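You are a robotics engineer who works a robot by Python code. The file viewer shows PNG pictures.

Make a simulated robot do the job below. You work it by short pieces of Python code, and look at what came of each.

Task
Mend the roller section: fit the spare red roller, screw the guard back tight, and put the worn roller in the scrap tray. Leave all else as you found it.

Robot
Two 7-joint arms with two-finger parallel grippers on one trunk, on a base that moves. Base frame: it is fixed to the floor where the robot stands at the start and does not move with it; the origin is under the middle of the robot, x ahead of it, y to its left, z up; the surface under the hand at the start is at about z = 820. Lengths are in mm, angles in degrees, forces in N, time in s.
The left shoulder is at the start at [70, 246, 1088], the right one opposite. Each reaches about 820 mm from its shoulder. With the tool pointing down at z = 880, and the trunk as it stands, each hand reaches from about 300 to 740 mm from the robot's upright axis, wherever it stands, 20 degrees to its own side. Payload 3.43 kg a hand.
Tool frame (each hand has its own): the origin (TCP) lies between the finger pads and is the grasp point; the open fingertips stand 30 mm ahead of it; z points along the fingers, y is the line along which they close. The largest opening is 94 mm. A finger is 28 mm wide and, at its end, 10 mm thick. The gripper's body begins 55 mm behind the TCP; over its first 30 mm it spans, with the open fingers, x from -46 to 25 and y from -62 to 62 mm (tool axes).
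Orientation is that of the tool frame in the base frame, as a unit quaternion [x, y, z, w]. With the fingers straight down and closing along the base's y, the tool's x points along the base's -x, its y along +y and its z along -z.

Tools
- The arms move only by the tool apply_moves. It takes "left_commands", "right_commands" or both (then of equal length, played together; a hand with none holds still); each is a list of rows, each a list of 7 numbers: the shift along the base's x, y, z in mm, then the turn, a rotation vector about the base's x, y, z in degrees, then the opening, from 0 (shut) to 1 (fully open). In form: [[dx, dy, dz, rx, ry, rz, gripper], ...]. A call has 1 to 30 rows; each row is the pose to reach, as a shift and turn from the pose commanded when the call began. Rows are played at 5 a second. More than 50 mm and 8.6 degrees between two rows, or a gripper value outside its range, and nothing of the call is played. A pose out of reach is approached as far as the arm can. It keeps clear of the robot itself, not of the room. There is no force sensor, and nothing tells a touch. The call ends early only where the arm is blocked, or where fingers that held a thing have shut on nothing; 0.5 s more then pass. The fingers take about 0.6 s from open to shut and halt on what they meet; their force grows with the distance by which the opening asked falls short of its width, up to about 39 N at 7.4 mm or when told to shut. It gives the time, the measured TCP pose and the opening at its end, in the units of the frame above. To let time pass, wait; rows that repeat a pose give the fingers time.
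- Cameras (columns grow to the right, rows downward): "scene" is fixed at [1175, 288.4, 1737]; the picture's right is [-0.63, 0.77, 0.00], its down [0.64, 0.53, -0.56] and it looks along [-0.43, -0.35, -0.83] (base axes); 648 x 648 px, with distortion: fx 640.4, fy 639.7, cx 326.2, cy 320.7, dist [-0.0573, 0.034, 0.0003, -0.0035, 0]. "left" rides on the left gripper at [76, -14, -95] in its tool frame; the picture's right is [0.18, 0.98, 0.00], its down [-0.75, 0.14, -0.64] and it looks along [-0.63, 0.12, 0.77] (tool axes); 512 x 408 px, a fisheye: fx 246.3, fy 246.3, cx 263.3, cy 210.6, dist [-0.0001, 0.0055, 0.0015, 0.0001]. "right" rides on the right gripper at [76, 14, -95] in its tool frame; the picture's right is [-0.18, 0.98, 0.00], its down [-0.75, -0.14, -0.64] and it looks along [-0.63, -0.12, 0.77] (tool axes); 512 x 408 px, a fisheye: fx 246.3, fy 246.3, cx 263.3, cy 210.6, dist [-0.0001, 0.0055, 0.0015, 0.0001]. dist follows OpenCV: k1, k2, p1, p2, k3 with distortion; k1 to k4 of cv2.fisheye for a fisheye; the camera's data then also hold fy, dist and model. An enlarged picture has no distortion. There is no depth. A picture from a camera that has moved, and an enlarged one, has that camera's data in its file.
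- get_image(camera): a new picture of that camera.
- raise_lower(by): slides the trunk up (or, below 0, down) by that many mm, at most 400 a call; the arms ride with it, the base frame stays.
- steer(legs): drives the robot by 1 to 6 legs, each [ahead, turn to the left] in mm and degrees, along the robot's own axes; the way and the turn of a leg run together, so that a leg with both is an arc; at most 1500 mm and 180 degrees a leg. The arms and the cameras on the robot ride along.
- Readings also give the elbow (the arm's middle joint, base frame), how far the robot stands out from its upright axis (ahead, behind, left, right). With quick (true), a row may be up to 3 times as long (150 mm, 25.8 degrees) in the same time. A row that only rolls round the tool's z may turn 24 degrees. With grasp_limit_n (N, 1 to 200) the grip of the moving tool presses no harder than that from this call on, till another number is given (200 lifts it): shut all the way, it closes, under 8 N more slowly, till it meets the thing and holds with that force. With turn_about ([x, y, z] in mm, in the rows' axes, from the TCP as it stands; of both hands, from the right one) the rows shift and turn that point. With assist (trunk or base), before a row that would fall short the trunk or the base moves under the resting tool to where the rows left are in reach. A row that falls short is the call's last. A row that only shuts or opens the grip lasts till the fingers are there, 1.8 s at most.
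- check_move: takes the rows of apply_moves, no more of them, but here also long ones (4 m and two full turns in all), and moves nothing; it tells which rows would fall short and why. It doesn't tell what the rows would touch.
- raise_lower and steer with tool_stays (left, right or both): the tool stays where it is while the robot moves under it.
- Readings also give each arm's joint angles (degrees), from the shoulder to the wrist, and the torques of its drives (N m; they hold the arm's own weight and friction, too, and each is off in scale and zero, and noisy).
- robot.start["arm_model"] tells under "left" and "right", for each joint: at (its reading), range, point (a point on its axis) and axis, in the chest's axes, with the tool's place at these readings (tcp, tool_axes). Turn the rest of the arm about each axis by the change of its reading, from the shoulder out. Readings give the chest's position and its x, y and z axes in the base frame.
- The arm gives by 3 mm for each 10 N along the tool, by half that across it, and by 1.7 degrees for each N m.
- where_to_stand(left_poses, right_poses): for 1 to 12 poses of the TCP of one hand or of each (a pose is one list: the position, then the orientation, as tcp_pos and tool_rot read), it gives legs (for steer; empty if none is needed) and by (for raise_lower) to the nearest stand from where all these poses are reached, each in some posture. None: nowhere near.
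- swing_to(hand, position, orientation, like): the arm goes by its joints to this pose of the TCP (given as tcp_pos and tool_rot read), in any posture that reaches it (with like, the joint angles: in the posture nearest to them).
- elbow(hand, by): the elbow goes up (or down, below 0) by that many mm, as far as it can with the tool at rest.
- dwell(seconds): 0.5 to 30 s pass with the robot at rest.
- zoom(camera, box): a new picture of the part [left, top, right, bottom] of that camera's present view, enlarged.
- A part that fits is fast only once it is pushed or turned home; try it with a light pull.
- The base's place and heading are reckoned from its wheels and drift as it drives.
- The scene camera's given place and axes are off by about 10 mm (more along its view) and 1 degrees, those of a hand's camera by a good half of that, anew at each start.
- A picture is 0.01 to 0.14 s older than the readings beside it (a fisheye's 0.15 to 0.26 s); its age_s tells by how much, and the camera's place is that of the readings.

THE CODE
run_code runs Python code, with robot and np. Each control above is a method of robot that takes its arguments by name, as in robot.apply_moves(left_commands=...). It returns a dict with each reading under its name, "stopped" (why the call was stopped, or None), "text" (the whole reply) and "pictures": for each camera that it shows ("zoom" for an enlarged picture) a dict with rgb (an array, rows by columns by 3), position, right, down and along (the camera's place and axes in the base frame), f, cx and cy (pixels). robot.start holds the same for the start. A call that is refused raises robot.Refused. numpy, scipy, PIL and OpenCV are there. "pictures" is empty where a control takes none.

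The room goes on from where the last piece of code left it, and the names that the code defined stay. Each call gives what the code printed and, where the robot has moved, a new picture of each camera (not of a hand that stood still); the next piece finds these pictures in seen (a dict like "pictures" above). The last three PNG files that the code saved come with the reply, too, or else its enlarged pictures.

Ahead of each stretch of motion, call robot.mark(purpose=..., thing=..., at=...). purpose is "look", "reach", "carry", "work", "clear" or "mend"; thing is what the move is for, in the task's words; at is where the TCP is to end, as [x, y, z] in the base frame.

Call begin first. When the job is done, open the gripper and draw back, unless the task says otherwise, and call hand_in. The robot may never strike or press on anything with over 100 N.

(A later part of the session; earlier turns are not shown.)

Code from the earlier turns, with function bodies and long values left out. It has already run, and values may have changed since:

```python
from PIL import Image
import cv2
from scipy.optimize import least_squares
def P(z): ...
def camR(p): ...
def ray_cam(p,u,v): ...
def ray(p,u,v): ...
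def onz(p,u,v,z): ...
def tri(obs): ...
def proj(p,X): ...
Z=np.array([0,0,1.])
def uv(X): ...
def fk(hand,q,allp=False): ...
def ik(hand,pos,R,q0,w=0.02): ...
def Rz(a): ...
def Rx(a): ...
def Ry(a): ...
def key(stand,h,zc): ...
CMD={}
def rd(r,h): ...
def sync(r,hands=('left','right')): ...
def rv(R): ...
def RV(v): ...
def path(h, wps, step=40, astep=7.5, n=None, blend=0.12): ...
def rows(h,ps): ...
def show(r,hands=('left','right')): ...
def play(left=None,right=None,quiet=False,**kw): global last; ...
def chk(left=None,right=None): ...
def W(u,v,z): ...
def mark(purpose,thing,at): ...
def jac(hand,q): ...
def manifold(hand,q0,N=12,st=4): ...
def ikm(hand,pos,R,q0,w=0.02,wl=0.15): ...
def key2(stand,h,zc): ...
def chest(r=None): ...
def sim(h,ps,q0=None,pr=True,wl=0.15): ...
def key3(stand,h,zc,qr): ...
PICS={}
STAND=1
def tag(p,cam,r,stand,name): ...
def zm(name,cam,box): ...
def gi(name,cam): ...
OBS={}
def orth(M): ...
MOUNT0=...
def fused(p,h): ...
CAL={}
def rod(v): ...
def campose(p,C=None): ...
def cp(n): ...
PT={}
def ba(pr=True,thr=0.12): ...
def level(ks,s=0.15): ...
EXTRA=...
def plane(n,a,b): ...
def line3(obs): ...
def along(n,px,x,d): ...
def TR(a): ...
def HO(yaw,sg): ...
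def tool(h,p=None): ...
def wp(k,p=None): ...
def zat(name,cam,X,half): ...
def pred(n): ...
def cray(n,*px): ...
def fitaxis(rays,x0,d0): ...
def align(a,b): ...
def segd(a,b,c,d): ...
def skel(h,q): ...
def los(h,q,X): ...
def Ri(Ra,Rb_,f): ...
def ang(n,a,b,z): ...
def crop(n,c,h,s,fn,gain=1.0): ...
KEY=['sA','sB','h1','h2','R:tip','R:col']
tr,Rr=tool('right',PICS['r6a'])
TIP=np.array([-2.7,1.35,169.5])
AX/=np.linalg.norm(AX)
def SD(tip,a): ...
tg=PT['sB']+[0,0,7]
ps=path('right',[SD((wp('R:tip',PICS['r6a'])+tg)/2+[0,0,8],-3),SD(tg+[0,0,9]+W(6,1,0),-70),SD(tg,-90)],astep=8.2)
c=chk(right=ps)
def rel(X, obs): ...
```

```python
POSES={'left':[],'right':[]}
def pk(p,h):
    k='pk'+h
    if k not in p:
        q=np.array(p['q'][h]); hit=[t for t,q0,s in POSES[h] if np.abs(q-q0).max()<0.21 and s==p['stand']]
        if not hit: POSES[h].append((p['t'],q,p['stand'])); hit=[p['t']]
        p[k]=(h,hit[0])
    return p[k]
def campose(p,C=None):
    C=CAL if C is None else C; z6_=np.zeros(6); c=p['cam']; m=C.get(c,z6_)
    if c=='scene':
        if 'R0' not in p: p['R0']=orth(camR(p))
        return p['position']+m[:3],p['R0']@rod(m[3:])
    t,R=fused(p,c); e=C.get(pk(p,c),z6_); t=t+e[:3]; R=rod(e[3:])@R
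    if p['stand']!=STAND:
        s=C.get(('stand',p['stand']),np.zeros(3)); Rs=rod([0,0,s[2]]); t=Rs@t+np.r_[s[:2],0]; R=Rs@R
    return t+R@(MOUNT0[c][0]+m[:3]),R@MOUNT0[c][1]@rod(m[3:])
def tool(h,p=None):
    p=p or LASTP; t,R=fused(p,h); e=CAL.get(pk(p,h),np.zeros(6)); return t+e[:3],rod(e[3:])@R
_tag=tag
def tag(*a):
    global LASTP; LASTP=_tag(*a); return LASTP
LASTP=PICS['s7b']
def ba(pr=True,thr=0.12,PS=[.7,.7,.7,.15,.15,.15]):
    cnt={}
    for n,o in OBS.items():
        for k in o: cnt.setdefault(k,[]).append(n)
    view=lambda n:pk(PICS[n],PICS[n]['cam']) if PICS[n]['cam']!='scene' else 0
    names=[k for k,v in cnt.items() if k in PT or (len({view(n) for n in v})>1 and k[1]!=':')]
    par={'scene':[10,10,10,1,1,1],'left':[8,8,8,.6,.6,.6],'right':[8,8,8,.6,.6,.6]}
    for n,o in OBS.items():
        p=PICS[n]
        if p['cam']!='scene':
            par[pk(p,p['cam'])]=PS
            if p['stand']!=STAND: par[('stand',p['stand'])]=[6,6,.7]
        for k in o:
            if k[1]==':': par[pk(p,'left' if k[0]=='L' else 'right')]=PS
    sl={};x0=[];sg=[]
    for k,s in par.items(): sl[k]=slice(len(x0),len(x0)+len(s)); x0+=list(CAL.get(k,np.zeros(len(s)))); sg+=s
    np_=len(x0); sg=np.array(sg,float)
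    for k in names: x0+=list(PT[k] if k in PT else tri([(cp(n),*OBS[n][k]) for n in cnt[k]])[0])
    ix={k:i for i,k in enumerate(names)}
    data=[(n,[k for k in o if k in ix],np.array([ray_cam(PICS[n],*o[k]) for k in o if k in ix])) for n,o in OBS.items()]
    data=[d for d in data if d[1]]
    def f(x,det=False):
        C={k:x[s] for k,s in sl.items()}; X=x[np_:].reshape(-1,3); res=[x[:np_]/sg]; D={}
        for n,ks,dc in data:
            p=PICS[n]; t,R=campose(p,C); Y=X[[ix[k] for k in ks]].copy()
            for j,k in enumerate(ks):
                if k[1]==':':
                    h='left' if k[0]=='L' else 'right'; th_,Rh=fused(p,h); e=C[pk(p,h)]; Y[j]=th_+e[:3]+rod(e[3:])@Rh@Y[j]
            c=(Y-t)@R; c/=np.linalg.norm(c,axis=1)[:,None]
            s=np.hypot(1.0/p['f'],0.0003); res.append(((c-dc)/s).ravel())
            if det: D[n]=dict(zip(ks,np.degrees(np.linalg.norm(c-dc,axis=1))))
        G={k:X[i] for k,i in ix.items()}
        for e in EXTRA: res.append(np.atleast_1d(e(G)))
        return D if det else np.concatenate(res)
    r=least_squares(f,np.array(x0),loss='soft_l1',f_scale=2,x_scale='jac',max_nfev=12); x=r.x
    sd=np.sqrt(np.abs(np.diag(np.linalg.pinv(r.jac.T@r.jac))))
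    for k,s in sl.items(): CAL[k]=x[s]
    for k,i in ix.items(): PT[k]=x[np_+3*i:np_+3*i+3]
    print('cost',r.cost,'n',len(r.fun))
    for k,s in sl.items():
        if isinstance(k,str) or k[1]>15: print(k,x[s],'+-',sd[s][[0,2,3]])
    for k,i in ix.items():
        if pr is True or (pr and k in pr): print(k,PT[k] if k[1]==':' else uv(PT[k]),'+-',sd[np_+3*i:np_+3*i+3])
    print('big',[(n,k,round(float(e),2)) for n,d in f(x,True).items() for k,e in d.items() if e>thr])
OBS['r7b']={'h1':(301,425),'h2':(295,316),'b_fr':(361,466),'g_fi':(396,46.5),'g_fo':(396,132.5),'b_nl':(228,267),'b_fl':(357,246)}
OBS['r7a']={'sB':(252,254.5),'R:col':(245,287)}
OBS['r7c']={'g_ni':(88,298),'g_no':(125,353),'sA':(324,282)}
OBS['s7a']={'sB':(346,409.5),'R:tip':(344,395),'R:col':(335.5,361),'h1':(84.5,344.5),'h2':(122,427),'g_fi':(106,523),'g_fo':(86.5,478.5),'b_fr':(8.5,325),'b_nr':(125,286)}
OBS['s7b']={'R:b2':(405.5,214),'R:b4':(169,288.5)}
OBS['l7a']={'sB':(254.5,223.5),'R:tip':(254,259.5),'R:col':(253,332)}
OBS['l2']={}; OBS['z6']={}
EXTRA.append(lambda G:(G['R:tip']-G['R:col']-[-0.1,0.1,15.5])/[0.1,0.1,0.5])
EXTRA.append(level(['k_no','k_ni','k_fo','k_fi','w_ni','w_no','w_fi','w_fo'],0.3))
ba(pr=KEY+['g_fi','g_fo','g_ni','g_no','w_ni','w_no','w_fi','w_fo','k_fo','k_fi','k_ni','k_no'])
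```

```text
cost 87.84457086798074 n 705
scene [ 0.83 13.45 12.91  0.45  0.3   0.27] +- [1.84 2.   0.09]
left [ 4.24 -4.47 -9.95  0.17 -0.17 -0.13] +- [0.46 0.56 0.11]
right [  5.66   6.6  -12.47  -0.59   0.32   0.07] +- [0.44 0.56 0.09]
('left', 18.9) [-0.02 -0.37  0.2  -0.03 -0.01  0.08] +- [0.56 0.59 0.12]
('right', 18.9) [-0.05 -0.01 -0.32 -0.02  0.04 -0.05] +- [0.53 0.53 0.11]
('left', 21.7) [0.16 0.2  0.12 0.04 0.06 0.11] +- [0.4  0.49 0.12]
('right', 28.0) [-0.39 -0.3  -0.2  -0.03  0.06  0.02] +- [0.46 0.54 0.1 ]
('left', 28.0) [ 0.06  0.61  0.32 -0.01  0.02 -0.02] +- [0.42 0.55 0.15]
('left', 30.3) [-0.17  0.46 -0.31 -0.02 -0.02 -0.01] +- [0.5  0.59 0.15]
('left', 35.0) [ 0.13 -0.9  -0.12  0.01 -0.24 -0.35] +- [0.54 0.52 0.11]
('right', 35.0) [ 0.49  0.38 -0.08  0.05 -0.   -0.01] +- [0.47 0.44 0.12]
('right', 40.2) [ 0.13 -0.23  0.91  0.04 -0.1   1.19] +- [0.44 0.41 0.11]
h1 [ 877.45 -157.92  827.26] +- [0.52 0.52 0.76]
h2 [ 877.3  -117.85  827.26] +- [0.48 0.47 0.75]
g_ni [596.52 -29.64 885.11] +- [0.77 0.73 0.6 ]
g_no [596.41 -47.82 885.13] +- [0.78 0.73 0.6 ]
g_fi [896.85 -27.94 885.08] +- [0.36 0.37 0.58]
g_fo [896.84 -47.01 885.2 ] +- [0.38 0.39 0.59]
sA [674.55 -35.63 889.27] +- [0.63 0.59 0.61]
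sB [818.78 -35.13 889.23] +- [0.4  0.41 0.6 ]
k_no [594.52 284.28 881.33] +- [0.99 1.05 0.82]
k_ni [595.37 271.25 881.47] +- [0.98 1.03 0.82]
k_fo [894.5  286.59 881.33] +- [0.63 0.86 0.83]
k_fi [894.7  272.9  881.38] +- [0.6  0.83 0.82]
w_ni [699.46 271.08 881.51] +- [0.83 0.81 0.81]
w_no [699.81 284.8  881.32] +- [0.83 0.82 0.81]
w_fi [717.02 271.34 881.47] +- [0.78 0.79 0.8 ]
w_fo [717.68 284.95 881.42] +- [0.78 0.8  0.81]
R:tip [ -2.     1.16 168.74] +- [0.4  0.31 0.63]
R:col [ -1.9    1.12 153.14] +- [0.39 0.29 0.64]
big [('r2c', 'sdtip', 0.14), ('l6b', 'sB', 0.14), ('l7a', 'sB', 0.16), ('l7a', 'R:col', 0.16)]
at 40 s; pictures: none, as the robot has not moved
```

```python
TIP=np.array([-2.0,1.16,168.7]); AX=np.array([-0.009,0.007,1.]); AX/=np.linalg.norm(AX)
t0=CMD['right'][0]+CMD['right'][1]@TIP
top=t0+W(0,-3.2,-9.5)   # commanded tip place when level with the head's top
print(uv(top-PT['sB']))
AC=-91
ps=[SD(top+[0,0,6],AC),SD(top+[0,0,2],AC),SD(top+[0,0,-1.5],AC),SD(top+[0,0,-4.5],AC)]
mark('reach','guard screw',ps[-1][0]); r=play(right=ps)
def look3(n,X,g=1.2):
    zat('s'+n,'scene',X+[0,0,20],54); zat('l'+n,'left',X,22); zat('r'+n,'right',X,22); ims=[]
    for k,h in (('s',40),('l',64),('r',64)):
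        c=proj(cp(k+n),X)[0]; ci=np.clip(c.round().astype(int),h,PICS[k+n]['rgb'].shape[0]-h); im=PICS[k+n]['rgb'][ci[1]-h:ci[1]+h,ci[0]-h:ci[0]+h]
        ims.append(cv2.resize(np.clip(im*g,0,255).astype(np.uint8),(512,512),interpolation=cv2.INTER_CUBIC))
        p=dict(PICS[k+n]); s=512/(2*h); p['rgb']=ims[-1]; p['f']*=s; p['cx']=(p['cx']-(ci[0]-h)+.5)*s-.5; p['cy']=(p['cy']-(ci[1]-h)+.5)*s-.5; PICS[k.upper()+n]=p
        Image.fromarray(ims[-1]).save('v_%s.png'%k); print(k.upper()+n,proj(cp(p),X)[0],'tip',proj(cp(p),wp('R:tip',p))[0],'col',proj(cp(p),wp('R:col',p))[0])
look3('8',PT['sB'])
```

```text
[ 0.01 -2.47 -1.4 ]
right pos [ 726.3 -377.6 1054.4] uv [ 817.83  -35.27 1054.4 ] d [-0.12  2.09  2.35] dR [ 0.37 -0.45 -0.15] w 30.6 
   q [156.5, -9.3, 33.7, 98.8, 12.6, -66.4, 133.7] tq [8.42, 4.99, -0.23, -3.63, -0.13, -0.38, 0.0] elb [ 550. -161. 1402.]
t 41.4 stopped None chest [379.9, -107.4, 1152.0] [380.9, -109.8, -37.8]
S8 [258.   257.77] tip [288.95 321.33] col [228.49  93.89]
L8 [256.26 255.56] tip [246.9  185.01] col [246.5  452.16]
R8 [258.98 255.86] tip [240.93 200.69] col [234.5  349.46]
at 41 s; pictures: scene, right, v_s.png, v_l.png, v_r.png
```

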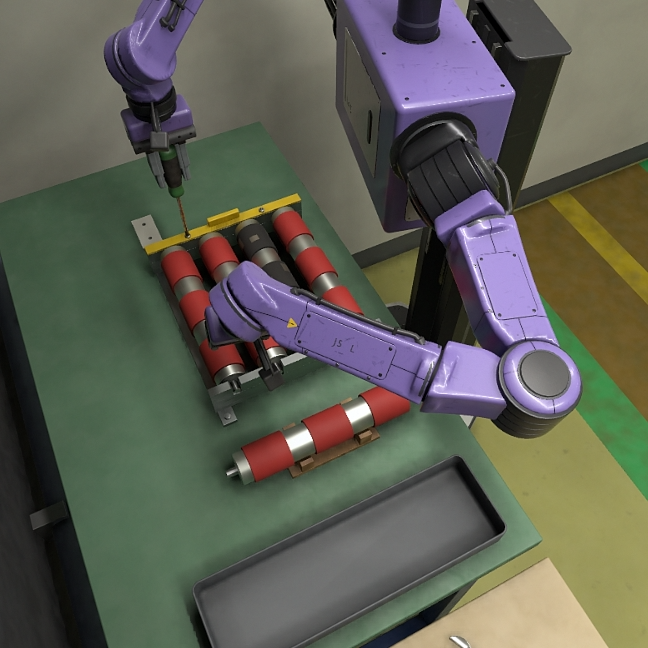

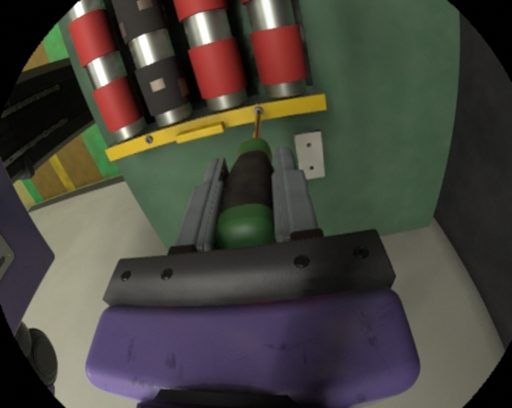

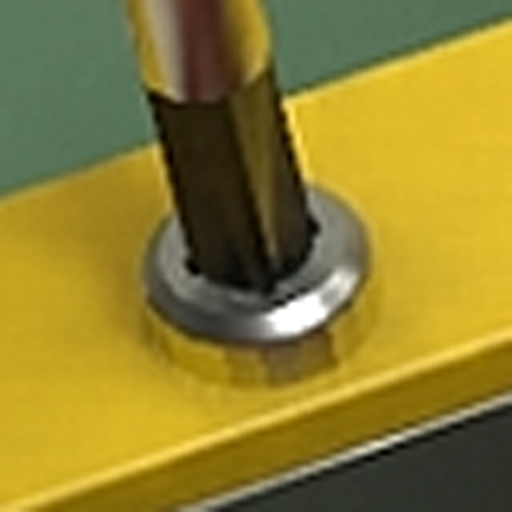

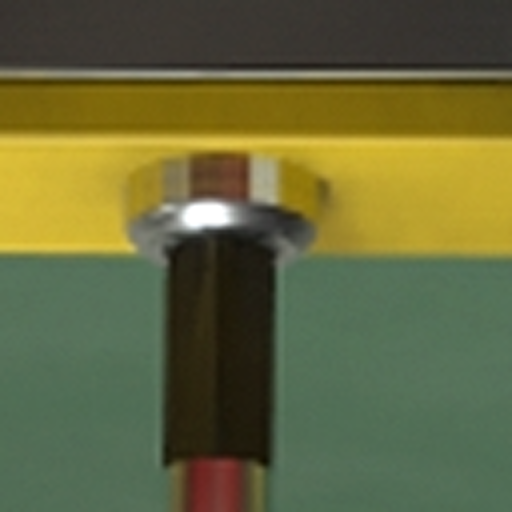

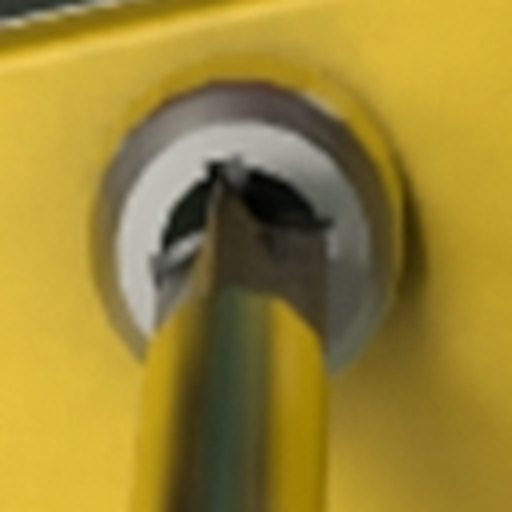

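```python
def turn(top,a0,a1,z0,z1,st=8.0):
    n=int(np.ceil(abs(a1-a0)/st)); return [SD(top+[0,0,z0+(z1-z0)*f],a0+(a1-a0)*f) for f in np.linspace(0,1,n+1)[1:]]
ps=[SD(top+[0,0,-7],AC)]+turn(top,AC,-41,-7,-7,st=7.2)
mark('work','guard screw',ps[-1][0]); r=play(right=ps); AC=-41
look3('9',PT['sB'])
```

```text
right pos [ 726.1 -377.9 1054.5] uv [ 817.78  -35.63 1054.5 ] d [0.09 1.76 4.95] dR [ 0.13 -0.32 -0.33] w 30.5 
   q [147.4, 1.5, 43.8, 98.3, -6.3, -71.4, 100.2] tq [6.16, 2.56, 1.32, -1.11, 0.02, -0.19, -0.03] elb [ 578. -221. 1385.]
t 43.5 stopped None chest [379.5, -107.4, 1152.1] [380.9, -109.9, -37.8]
S9 [258.   257.77] tip [264.61 307.64] col [205.32  82.02]
L9 [255.56 256.69] tip [260.13 197.29] col [260.04 463.03]
R9 [258.38 258.86] tip [260.93 236.69] col [254.5  385.46]
at 43 s; pictures: scene, right, v_s.png, v_l.png, v_r.png
```

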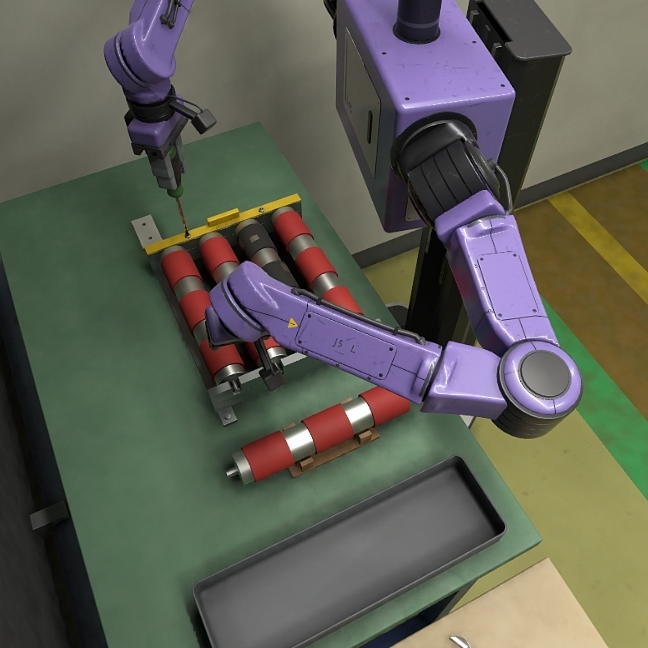

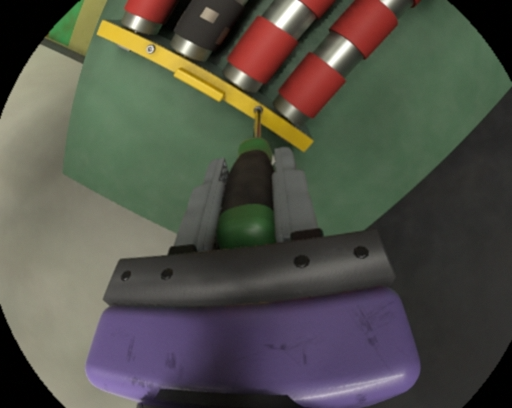

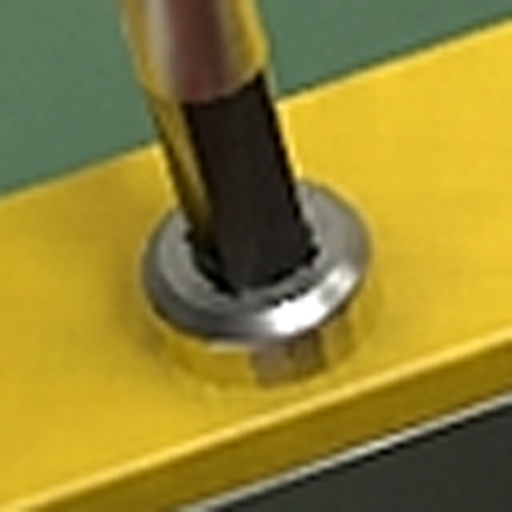

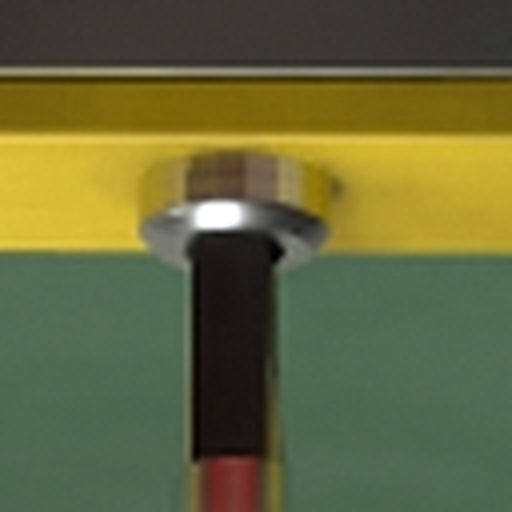

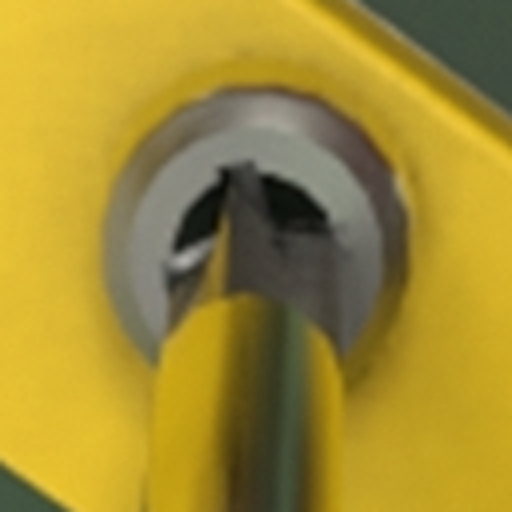

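```python
ps=turn(top,AC,179,-7,-5,st=22.1); c=chk(right=ps); sim('right',ps[4::5])
mark('work','guard screw',ps[-1][0])
r=play(right=ps); AC=179
look3('10',PT['sB'])
```

```text
right hand would fall short: row 9, 10 (row 9: the arm would meet the robot's body; short by 0.0 mm and 63.0 degrees; another posture of the arm reaches the last pose; with assist the robot looks for a place from which the rows are in reach)
[ 819.  -38. 1051.] [128.  16.  65.  99. -29. -88.  14.] 0.0 el [ 619. -296. 1317.]
[ 819.  -38. 1052.] [ 106.   21.   87.   99.  -40. -110.  -79.] 0.0 el [ 648. -328. 1229.]
right pos [ 726.8 -378.8 1056.1] uv [ 818.79  -36.15 1056.1 ] d [0.19 1.54 4.55] dR [-0.06 -0.55 -0.24] w 30.5 
   q [104.1, 21.5, 90.1, 99.7, -40.3, -112.2, -76.6] tq [10.62, 0.45, 4.2, -0.32, 0.24, -0.4, -0.09] elb [ 655. -331. 1220.]
t 46.0 stopped None chest [379.9, -107.3, 1151.9] [380.9, -109.8, -37.8]
S10 [258.   257.77] tip [248.93 293.99] col [192.73  65.09]
L10 [259.23 259.46] tip [273.97 221.68] col [268.57 488.17]
R10 [259.06 258.41] tip [260.93 212.69] col [254.5  361.46]
at 46 s; pictures: scene, right, v_s.png, v_l.png, v_r.png
```

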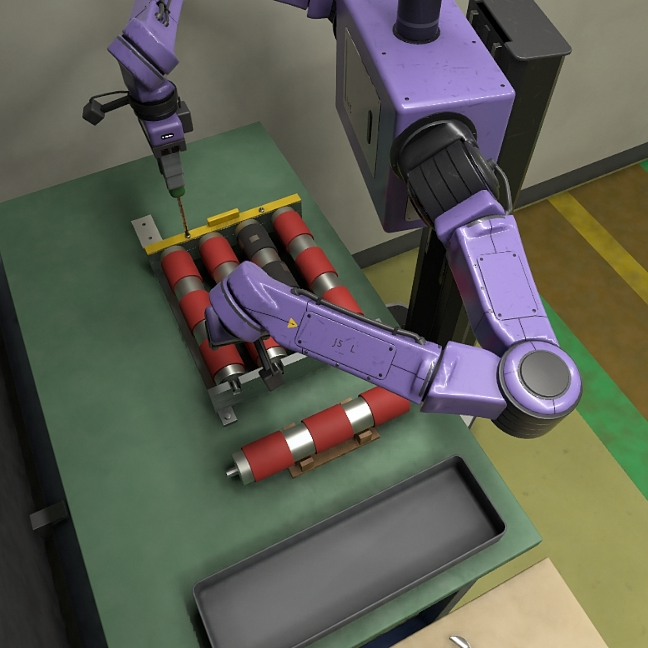

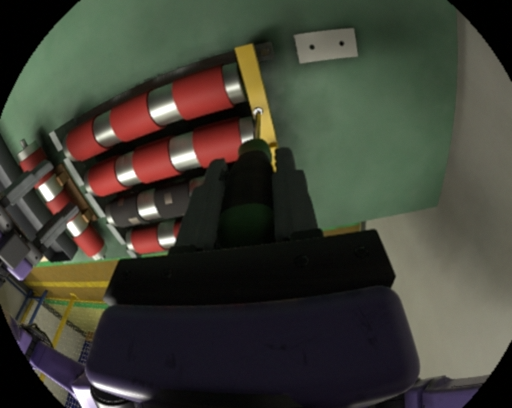

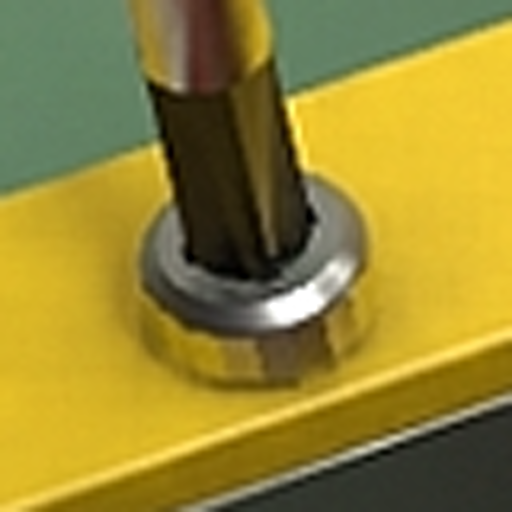

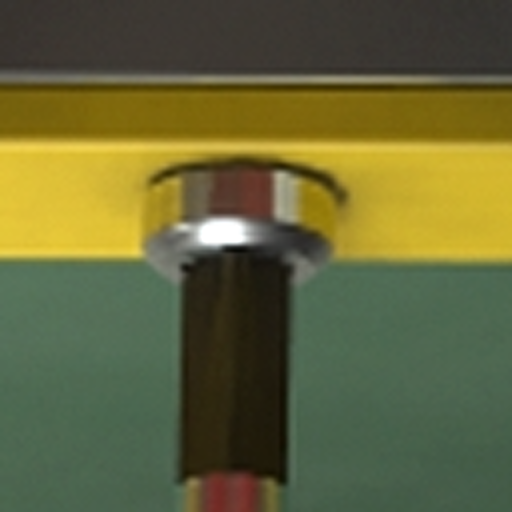

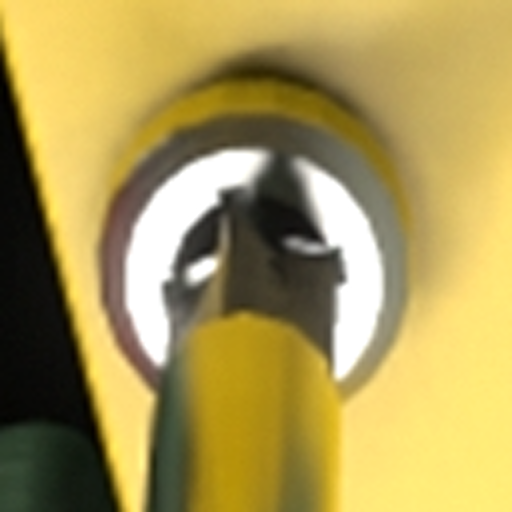

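```python
def rows(h,ps):
    p0,R0,_=CMD[h]; out=[]; prev=np.zeros(3)
    for p,R,g in ps:
        v=rv(R@R0.T); n=np.linalg.norm(v)
        if np.linalg.norm(prev)>120:
            ax=v/n if n>1e-3 else prev/np.linalg.norm(prev)
            v=min([v+ax*360*k for k in (-1,0,1)],key=lambda c:np.linalg.norm(c-prev))
        prev=v; out.append([float(x) for x in np.r_[p-p0,v,g]])
    return out
def ok(**k):
    c=chk(**k); return 'short' not in c['text']
def rise(n,X,ref=None):
    p=cp(n); c=proj(p,X)[0]; im=p['rgb'].astype(float).min(2); yy,xx=np.mgrid[:im.shape[0],:im.shape[1]]
    s=p['f']/3840; m=(abs(xx-c[0])<22*s)&(yy-c[1]<16*s)&(yy-c[1]>-22*s); w=np.clip(im-200,0,None)*m
    q=np.array([(w*xx).sum(),(w*yy).sum()])/w.sum(); dz=proj(p,X+Z)[0]-c; return round(float((q-c)@dz/(dz@dz)),2)
print([rise(n,PT['sB']) for n in ('s7a','s8','s9','s10')])
p1=turn(top,AC,269,-5,-4,st=22.6)
p2=[SD(top+[0,0,1],269),SD(top+[0,0,6],269)]
p3=turn(top,269,-91,7,5,st=22.6)
sim('right',(p1+p2+p3)[1::2])
if ok(right=p1+p2+p3):
    mark('work','guard screw',p3[-1][0]); r=play(right=p1+p2); AC=269
    look3('11',PT['sB']); print(rise('s11',PT['sB']))
```

```text
[-4.45, -4.41, -4.32, -3.69]
[ 819.  -37. 1052.] [  95.   21.   99.   99.  -41. -123. -115.] 0.0 el [ 658. -328. 1181.]
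[ 819.  -37. 1053.] [  85.   18.  110.   98.  -39. -139. -150.] 0.0 el [ 665. -317. 1137.]
[ 819.  -37. 1063.] [  87.   18.  110.   98.  -37. -139. -149.] 0.0 el [ 665. -317. 1145.]
[ 819.  -37. 1063.] [  95.   20.  101.   98.  -39. -127. -113.] 0.0 el [ 659. -326. 1181.]
[ 819.  -38. 1063.] [ 103.   21.   92.   98.  -38. -116.  -75.] 0.0 el [ 651. -328. 1218.]
[ 819.  -38. 1063.] [ 112.   21.   83.   98.  -36. -106.  -37.] 0.0 el [ 641. -323. 1256.]
[ 819.  -38. 1063.] [122.  18.  73.  98. -32. -97.   0.] 0.0 el [ 628. -310. 1294.]
[ 818.  -38. 1062.] [131.  14.  62.  98. -25. -88.  36.] 0.0 el [ 611. -288. 1331.]
[ 818.  -38. 1062.] [140.   8.  52.  98. -16. -79.  71.] 0.0 el [ 592. -255. 1364.]
[ 818.  -37. 1062.] [147.   3.  45.  98.  -7. -74. 107.] 0.0 el [ 576. -226. 1384.]
[ 819.  -37. 1062.] [152.  -2.  40.  98.   2. -70. 143.] 0.0 el [ 562. -198. 1396.]
every row is in reach
right pos [ 726.4 -377.7 1061.8] uv [ 817.96  -35.32 1061.8 ] d [-0.02  1.99 -0.75] dR [ 0.36  0.22 -0.15] w 30.5 
   q [89.2, 18.6, 106.7, 98.0, -37.5, -134.5, -152.1] tq [14.6, 0.07, 7.74, 0.33, 0.11, -0.11, 0.0] elb [ 666. -323. 1157.]
t 47.7 stopped None chest [381.7, -108.7, 1152.2] [380.9, -109.8, -37.8]
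S11 [258.   257.77] tip [269.34 191.22] col [206.04 -36.77]
L11 [256.87 256.14] tip [232.93 322.85] col [233.01 592.44]
R11 [257.43 258.85] tip [218.53 303.09] col [212.1  451.86]
-3.39
at 48 s; pictures: scene, right, v_s.png, v_l.png, v_r.png
```

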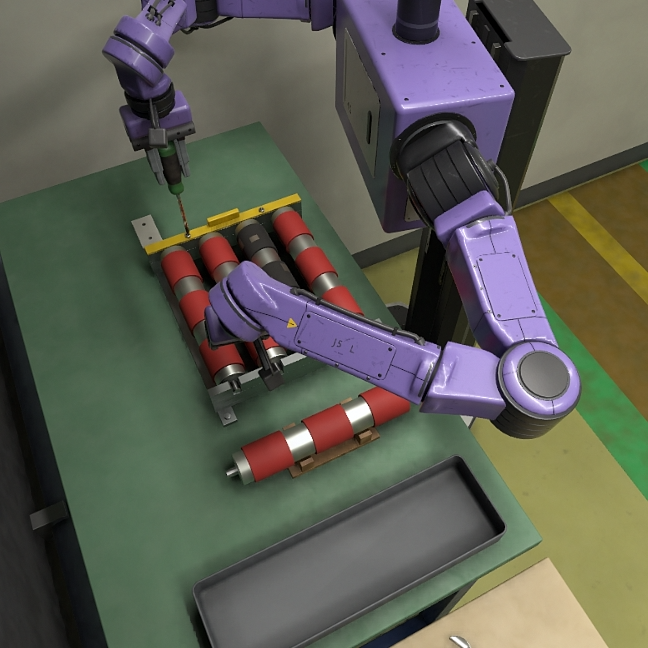

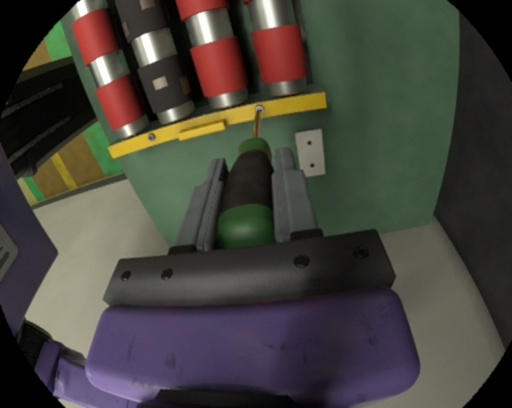

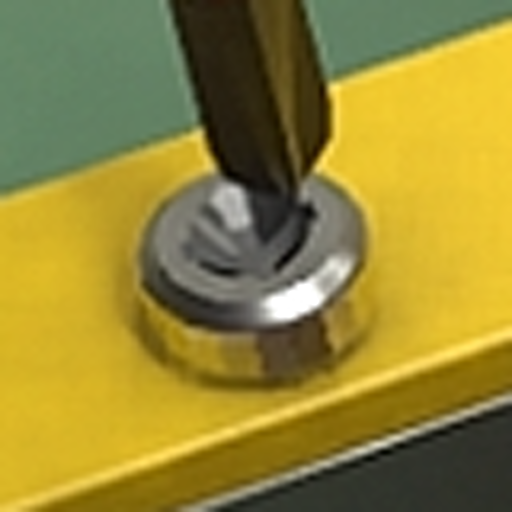

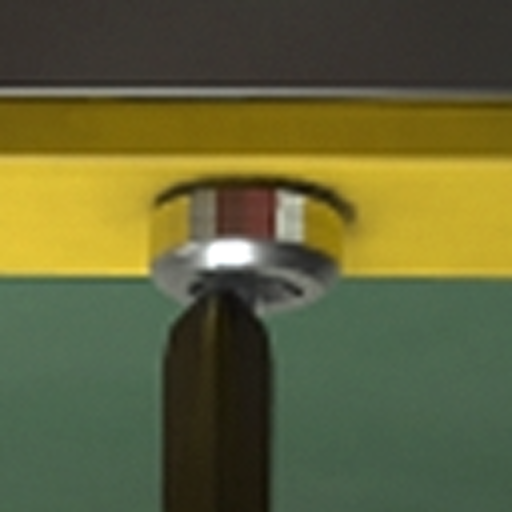

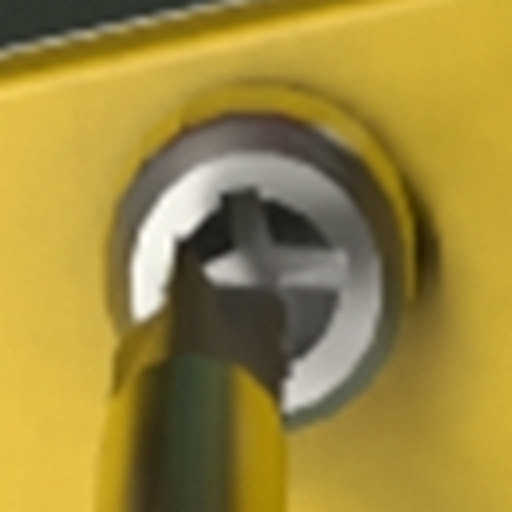

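```python
from scipy.ndimage import map_coordinates, gaussian_filter
def toolcam(n):
    p=dict(PICS[n]); c=p['cam']; m=CAL[c]; p['position']=MOUNT0[c][0]+m[:3]; p['right'],p['down'],p['along']=(MOUNT0[c][1]@rod(m[3:])).T; return p
def rect(n,c,half=10,res=0.05):
    p=toolcam(n); g=np.arange(-half,half,res); X=np.stack([np.broadcast_to(c[0]-g[:,None],(len(g),len(g))),np.broadcast_to(c[1]+g[None],(len(g),len(g))),np.full((len(g),len(g)),c[2])],-1)
    q=proj(p,X.reshape(-1,3)).reshape(len(g),len(g),2).astype(np.float32); return cv2.remap(p['rgb'],q[...,0],q[...,1],cv2.INTER_CUBIC),g
def headfit(n,h,save=None):
    c=TIP+AX*(h-2.5+1.0); im,g=rect(n,c); f=im.astype(float); yel=(f[...,0]-f[...,2])/(f[...,0]+20); m=gaussian_filter(np.clip((0.55-yel)/0.25,0,1),2)
    an=np.radians(np.arange(-125,126,4)); best=None
    def sc(v):
        f_=lambda r_:map_coordinates(m,[200+(v[0]-r_*np.cos(an))*20,200+(v[1]+r_*np.sin(an))*20],order=1); return -(f_(v[2]-.25)-f_(v[2]+.25)).mean()
    best=min(((a,b,r_) for a in np.arange(-4,4.1,.25) for b in np.arange(-4,4.1,.25) for r_ in (5.2,5.5)),key=sc)
    from scipy.optimize import minimize
    r=minimize(sc,best,method='Nelder-Mead',options=dict(initial_simplex=np.array(best)+np.r_[np.zeros((1,3)),np.eye(3)*.15])); v=r.x
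    if save: im=im.copy(); cv2.circle(im,(int(200+v[1]*20),int(200+v[0]*20)),int(v[2]*20),(255,0,0),1); Image.fromarray(im).save(save)
    return np.array([-v[0],v[1],0]),round(v[2],2),round(-r.fun,2)
for n,h in (('r7a',12),('r8',0),('r9',0),('r10',0),('r11',5.5)): print(n,headfit(n,h))
p3=turn(top,269,-91,8,6,st=22.6)
mark('work','guard screw',p3[-1][0]); r=play(right=p3); AC=-91
def hover_h(rs): return fused(LASTP,'right')[0][2]-1054.4-rs
look3('12',PT['sB']); print(hover_h(1.06),headfit('r12',hover_h(1.06)))
```

```text
r7a (array([-3.02,  0.12,  0.  ]), np.float64(4.9), np.float64(0.69))
r8 (array([-0.5 , -0.05,  0.  ]), np.float64(4.89), np.float64(0.7))
r9 (array([ 0.06, -0.13,  0.  ]), np.float64(5.27), np.float64(0.81))
r10 (array([-1.54, -0.45,  0.  ]), np.float64(5.32), np.float64(0.68))
r11 (array([0.09, 1.22, 0.  ]), np.float64(4.86), np.float64(0.69))
right pos [ 727.8 -379.4 1061.8] uv [ 819.95  -36.27 1061.8 ] d [ 1.38  0.29 -0.75] dR [ 0.22 -0.    0.17] w 30.5 
   q [157.2, -9.1, 33.8, 98.1, 13.4, -68.4, 134.0] tq [11.0, 6.66, 0.36, -5.82, 0.15, 0.02, 0.02] elb [ 549. -162. 1402.]
t 51.4 stopped None chest [381.9, -109.2, 1152.5] [380.9, -109.8, -37.8]
S12 [258.   257.77] tip [216.09 188.81] col [153.39 -39.74]
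L12 [256.02 257.1 ] tip [271.72 334.  ] col [271.06 603.68]
R12 [259.49 258.02] tip [288.93 321.09] col [282.5  469.86]
6.6965325249674965 (array([0.29, 0.41, 0.  ]), np.float64(4.95), np.float64(0.7))
at 51 s; pictures: scene, v_s.png, v_l.png, v_r.png
```

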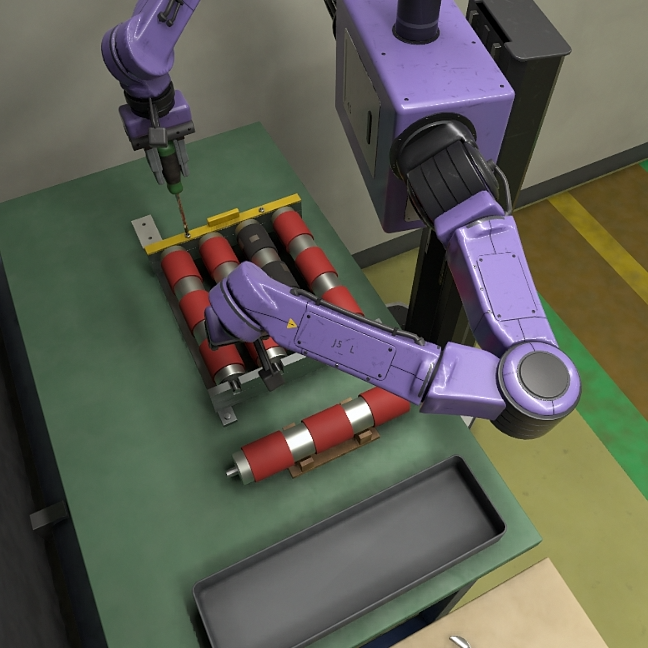

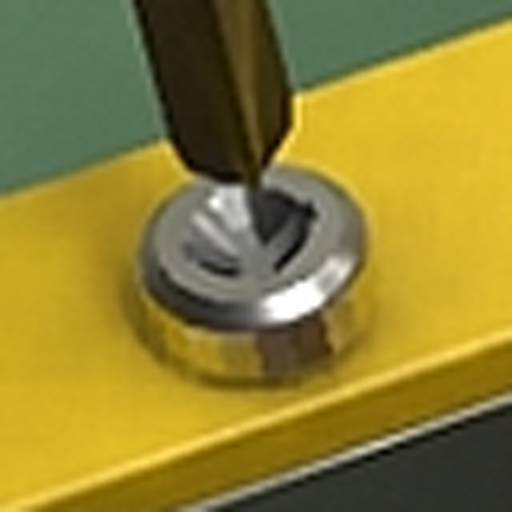

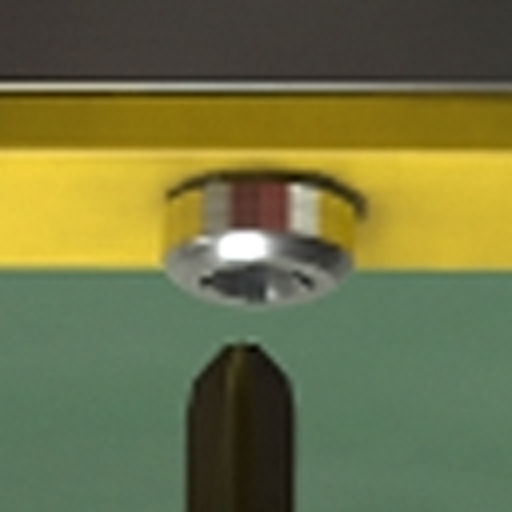

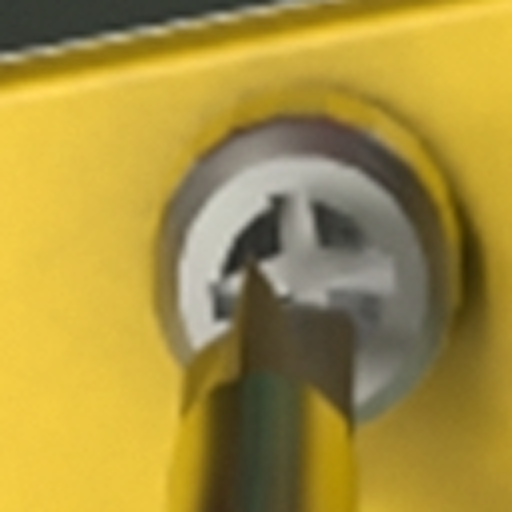

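```python
top=top+W(0.5,0.4,0)
def look3(n,X,g=1.2,cams='slr',S=400):
    ims=[]
    for k,cam,h,hh,dz in (('s','scene',40,54,20),('l','left',64,22,0),('r','right',64,22,0)):
        if k not in cams: continue
        zat(k+n,cam,X+[0,0,dz],hh)
        c=proj(cp(k+n),X)[0]; ci=np.clip(c.round().astype(int),h,PICS[k+n]['rgb'].shape[0]-h); im=PICS[k+n]['rgb'][ci[1]-h:ci[1]+h,ci[0]-h:ci[0]+h]
        ims.append(cv2.resize(np.clip(im*g,0,255).astype(np.uint8),(S,S),interpolation=cv2.INTER_CUBIC))
        p=dict(PICS[k+n]); s=S/(2*h); p['rgb']=ims[-1]; p['f']*=s; p['cx']=(p['cx']-(ci[0]-h)+.5)*s-.5+S*(len(ims)-1); p['cy']=(p['cy']-(ci[1]-h)+.5)*s-.5; PICS[k.upper()+n]=p
    Image.fromarray(np.hstack(ims)).save('v.png')
def unscrew(top,h,a0=-91,a1=269,pre=5):
    dh=(a1-a0)/360
    return [SD(top+[0,0,h+z],a0) for z in (2,-1.5,-pre)]+turn(top,a0,a1,h-pre,h+dh-pre+.5,st=22.6)
ps=unscrew(top,1.0)+[SD(top+[0,0,2+z],269) for z in (1,7)]
if ok(right=ps):
    mark('work','guard screw',ps[-1][0]); r=play(right=ps); AC=269
    look3('13',PT['sB']); print(rise('s13',PT['sB'])+4.45)
```

```text
every row is in reach
right pos [ 727.2 -378.3 1065. ] uv [ 818.94  -35.53 1065.  ] d [ 0.16  1.23 -0.55] dR [ 0.2   0.25 -0.09] w 30.2 
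   q [91.1, 19.0, 104.9, 97.7, -37.6, -132.1, -154.0] tq [14.72, 0.1, 7.84, -0.05, 0.11, -0.07, -0.02] elb [ 663. -325. 1166.]
t 56.1 stopped None chest [381.1, -109.6, 1153.5] [380.9, -109.8, -37.8]
2.02
at 56 s; pictures: scene, v.png
```

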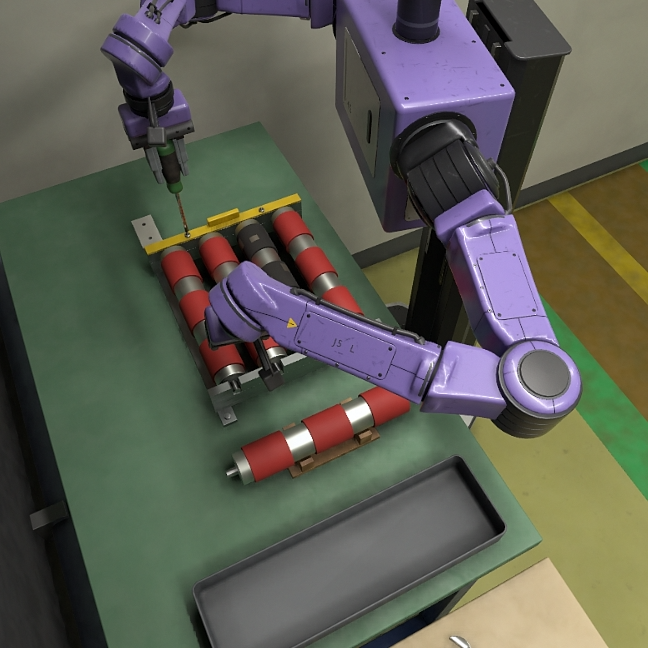

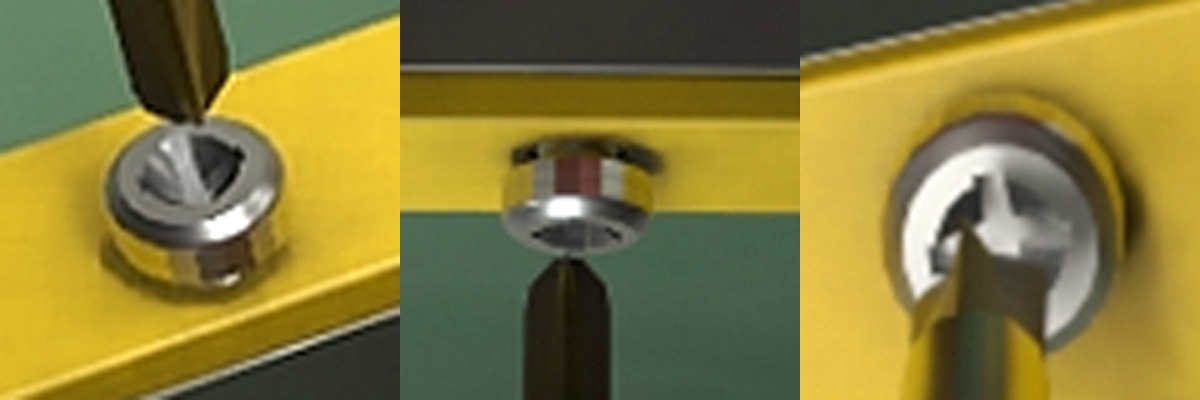

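```python
def bitview(ns,fn='b.png'):
    ims=[]
    for n in ns:
        im,g=rect(n,PT['R:col'],half=8); im=im.copy(); cv2.circle(im,(160,160),56,(255,0,255),1); ims.append(im)
    Image.fromarray(np.hstack(ims)).save(fn)
bitview(['r6e','r7a','r12','r13'])
print(hover_h(2.02),headfit('r13',hover_h(2.02)))
```

```text
8.467037943847554 (array([-0.05, -0.07,  0.  ]), np.float64(4.97), np.float64(0.7))
at 56 s; pictures: b.png
```

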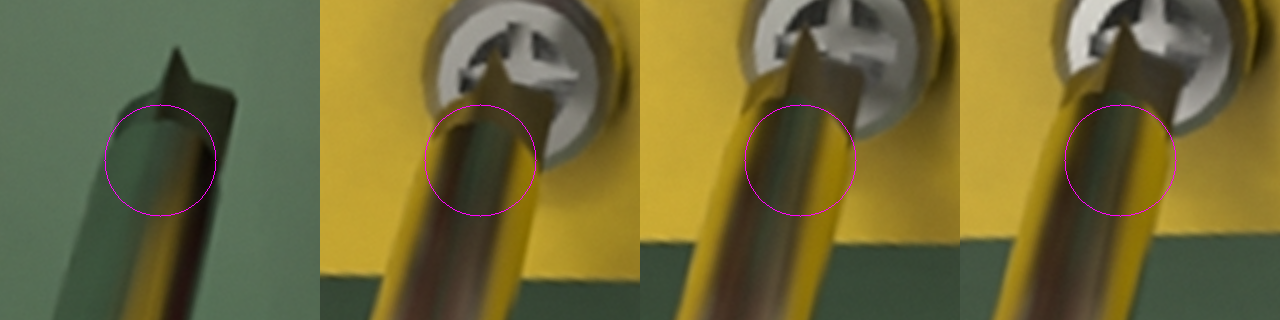

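```python
TIP=np.array([-1.45,1.16,168.7]); PT['R:tip']=TIP.copy(); PT['R:col']=TIP-AX*15.5
N=[20]
def aim(X,h,cams='r'):
    N[0]+=1; n=str(N[0]); look3(n,X+[0,0,h],cams=cams); e,rad,q=headfit('r'+n,hover_h(h)); w=CMD['right'][1]@e; w[2]=0
    print('aim',n,e[:2],'uv',uv(w)[:2],rad,q,'h',round(hover_h(h),1)); return w,q
def meas(X,h,off=4.45):
    N[0]+=1; n=str(N[0]); look3(n,X+[0,0,h]); return rise('s'+n,X+[0,0,h])+off+h
h=2.0
for it in range(3):
    p3=turn(top,269,-91,h+7,h+5,st=22.6); mark('work','guard screw',p3[-1][0]); r=play(right=p3,quiet=True); AC=-91
    if r['stopped']: break
    w,q=aim(PT['sB'],h)
    if np.linalg.norm(w)>2 or q<0.5: break
    top=top+w
    ps=unscrew(top,h)+[SD(top+[0,0,h+1+z],269) for z in (1,7)]
    if not ok(right=ps): break
    r=play(right=ps); AC=269
    hn=meas(PT['sB'],h+1); print('rise',hn)
    if r['stopped'] or not abs(hn-h-1)<0.15: break
    h+=1
```

```text
aim 21 [-0.33 -0.45] uv [-0.46 -0.32] 5.16 0.72 h 6.7
every row is in reach
right pos [ 725.5 -380.  1065.7] uv [ 818.12  -37.79 1065.7 ] d [-0.75  0.12 -0.84] dR [-0.01 -0.28 -0.25] w 30.2 
   q [89.8, 19.2, 106.5, 98.5, -37.7, -133.8, -152.5] tq [14.73, -0.04, 7.79, 0.42, 0.1, -0.04, 0.02] elb [ 665. -322. 1159.]
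t 64.9 stopped None chest [381.3, -108.3, 1153.1] [380.9, -109.8, -37.8]
rise 3.04
aim 23 [-0.27 -0.07] uv [-0.08 -0.27] 5.14 0.69 h 6.3
every row is in reach
right pos [ 726.8 -380.3 1064.8] uv [ 819.43  -37.51 1064.8 ] d [ 0.73  0.04 -2.74] dR [ 0.38 -0.04 -0.25] w 30.1 
   q [89.0, 18.8, 107.4, 97.9, -36.8, -135.6, -151.5] tq [14.47, 0.36, 7.65, 0.31, 0.11, -0.12, -0.03] elb [ 664. -319. 1155.]
t 73.3 stopped None chest [380.5, -107.7, 1153.1] [380.9, -109.8, -37.8]
rise 4.2
at 73 s; pictures: scene, v.png
```

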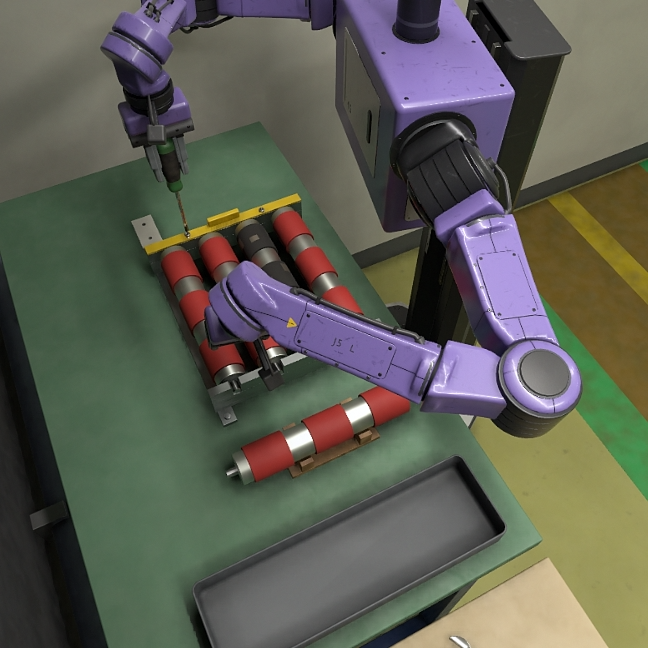

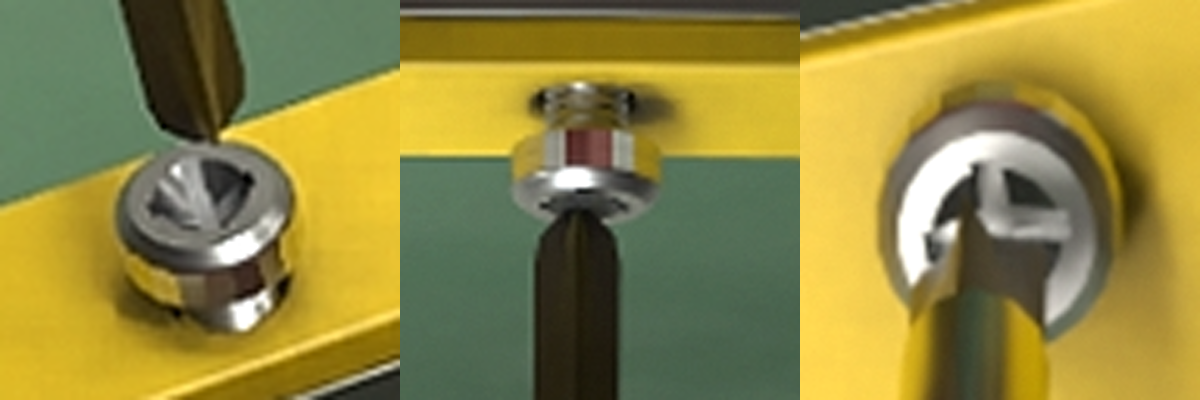

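```python
def strip(ns,X,hs,h=30,S=300,fn='b.png'):
    ims=[]
    for n,hh in zip(ns,hs):
        c=proj(cp(n),X+Z*hh)[0]; s=S/(2*h); M=np.array([[s,0,S/2-s*c[0]],[0,s,S/2-s*c[1]]]); im=cv2.warpAffine(PICS[n]['rgb'],M,(S,S),flags=cv2.INTER_CUBIC)
        an=np.linspace(0,2*np.pi,24); q=proj(cp(n),X+Z*(hh-1)+5.2*np.stack([np.cos(an),np.sin(an),0*an],1))
        for a in q: cv2.circle(im,tuple(int(v) for v in M@np.r_[a,1]),1,(255,0,255),-1)
        ims.append(im)
    Image.fromarray(np.hstack(ims)).save(fn)
strip(['s12','s13','s22','s24'],PT['sB'],[1,2,3,4]); strip(['l12','l13','l22','l24'],PT['sB'],[1,2,3,4],h=50,fn='c.png'); bitview(['r13','r22','r23','r24'],'d.png')
```

```text
at 73 s; pictures: b.png, c.png, d.png
```

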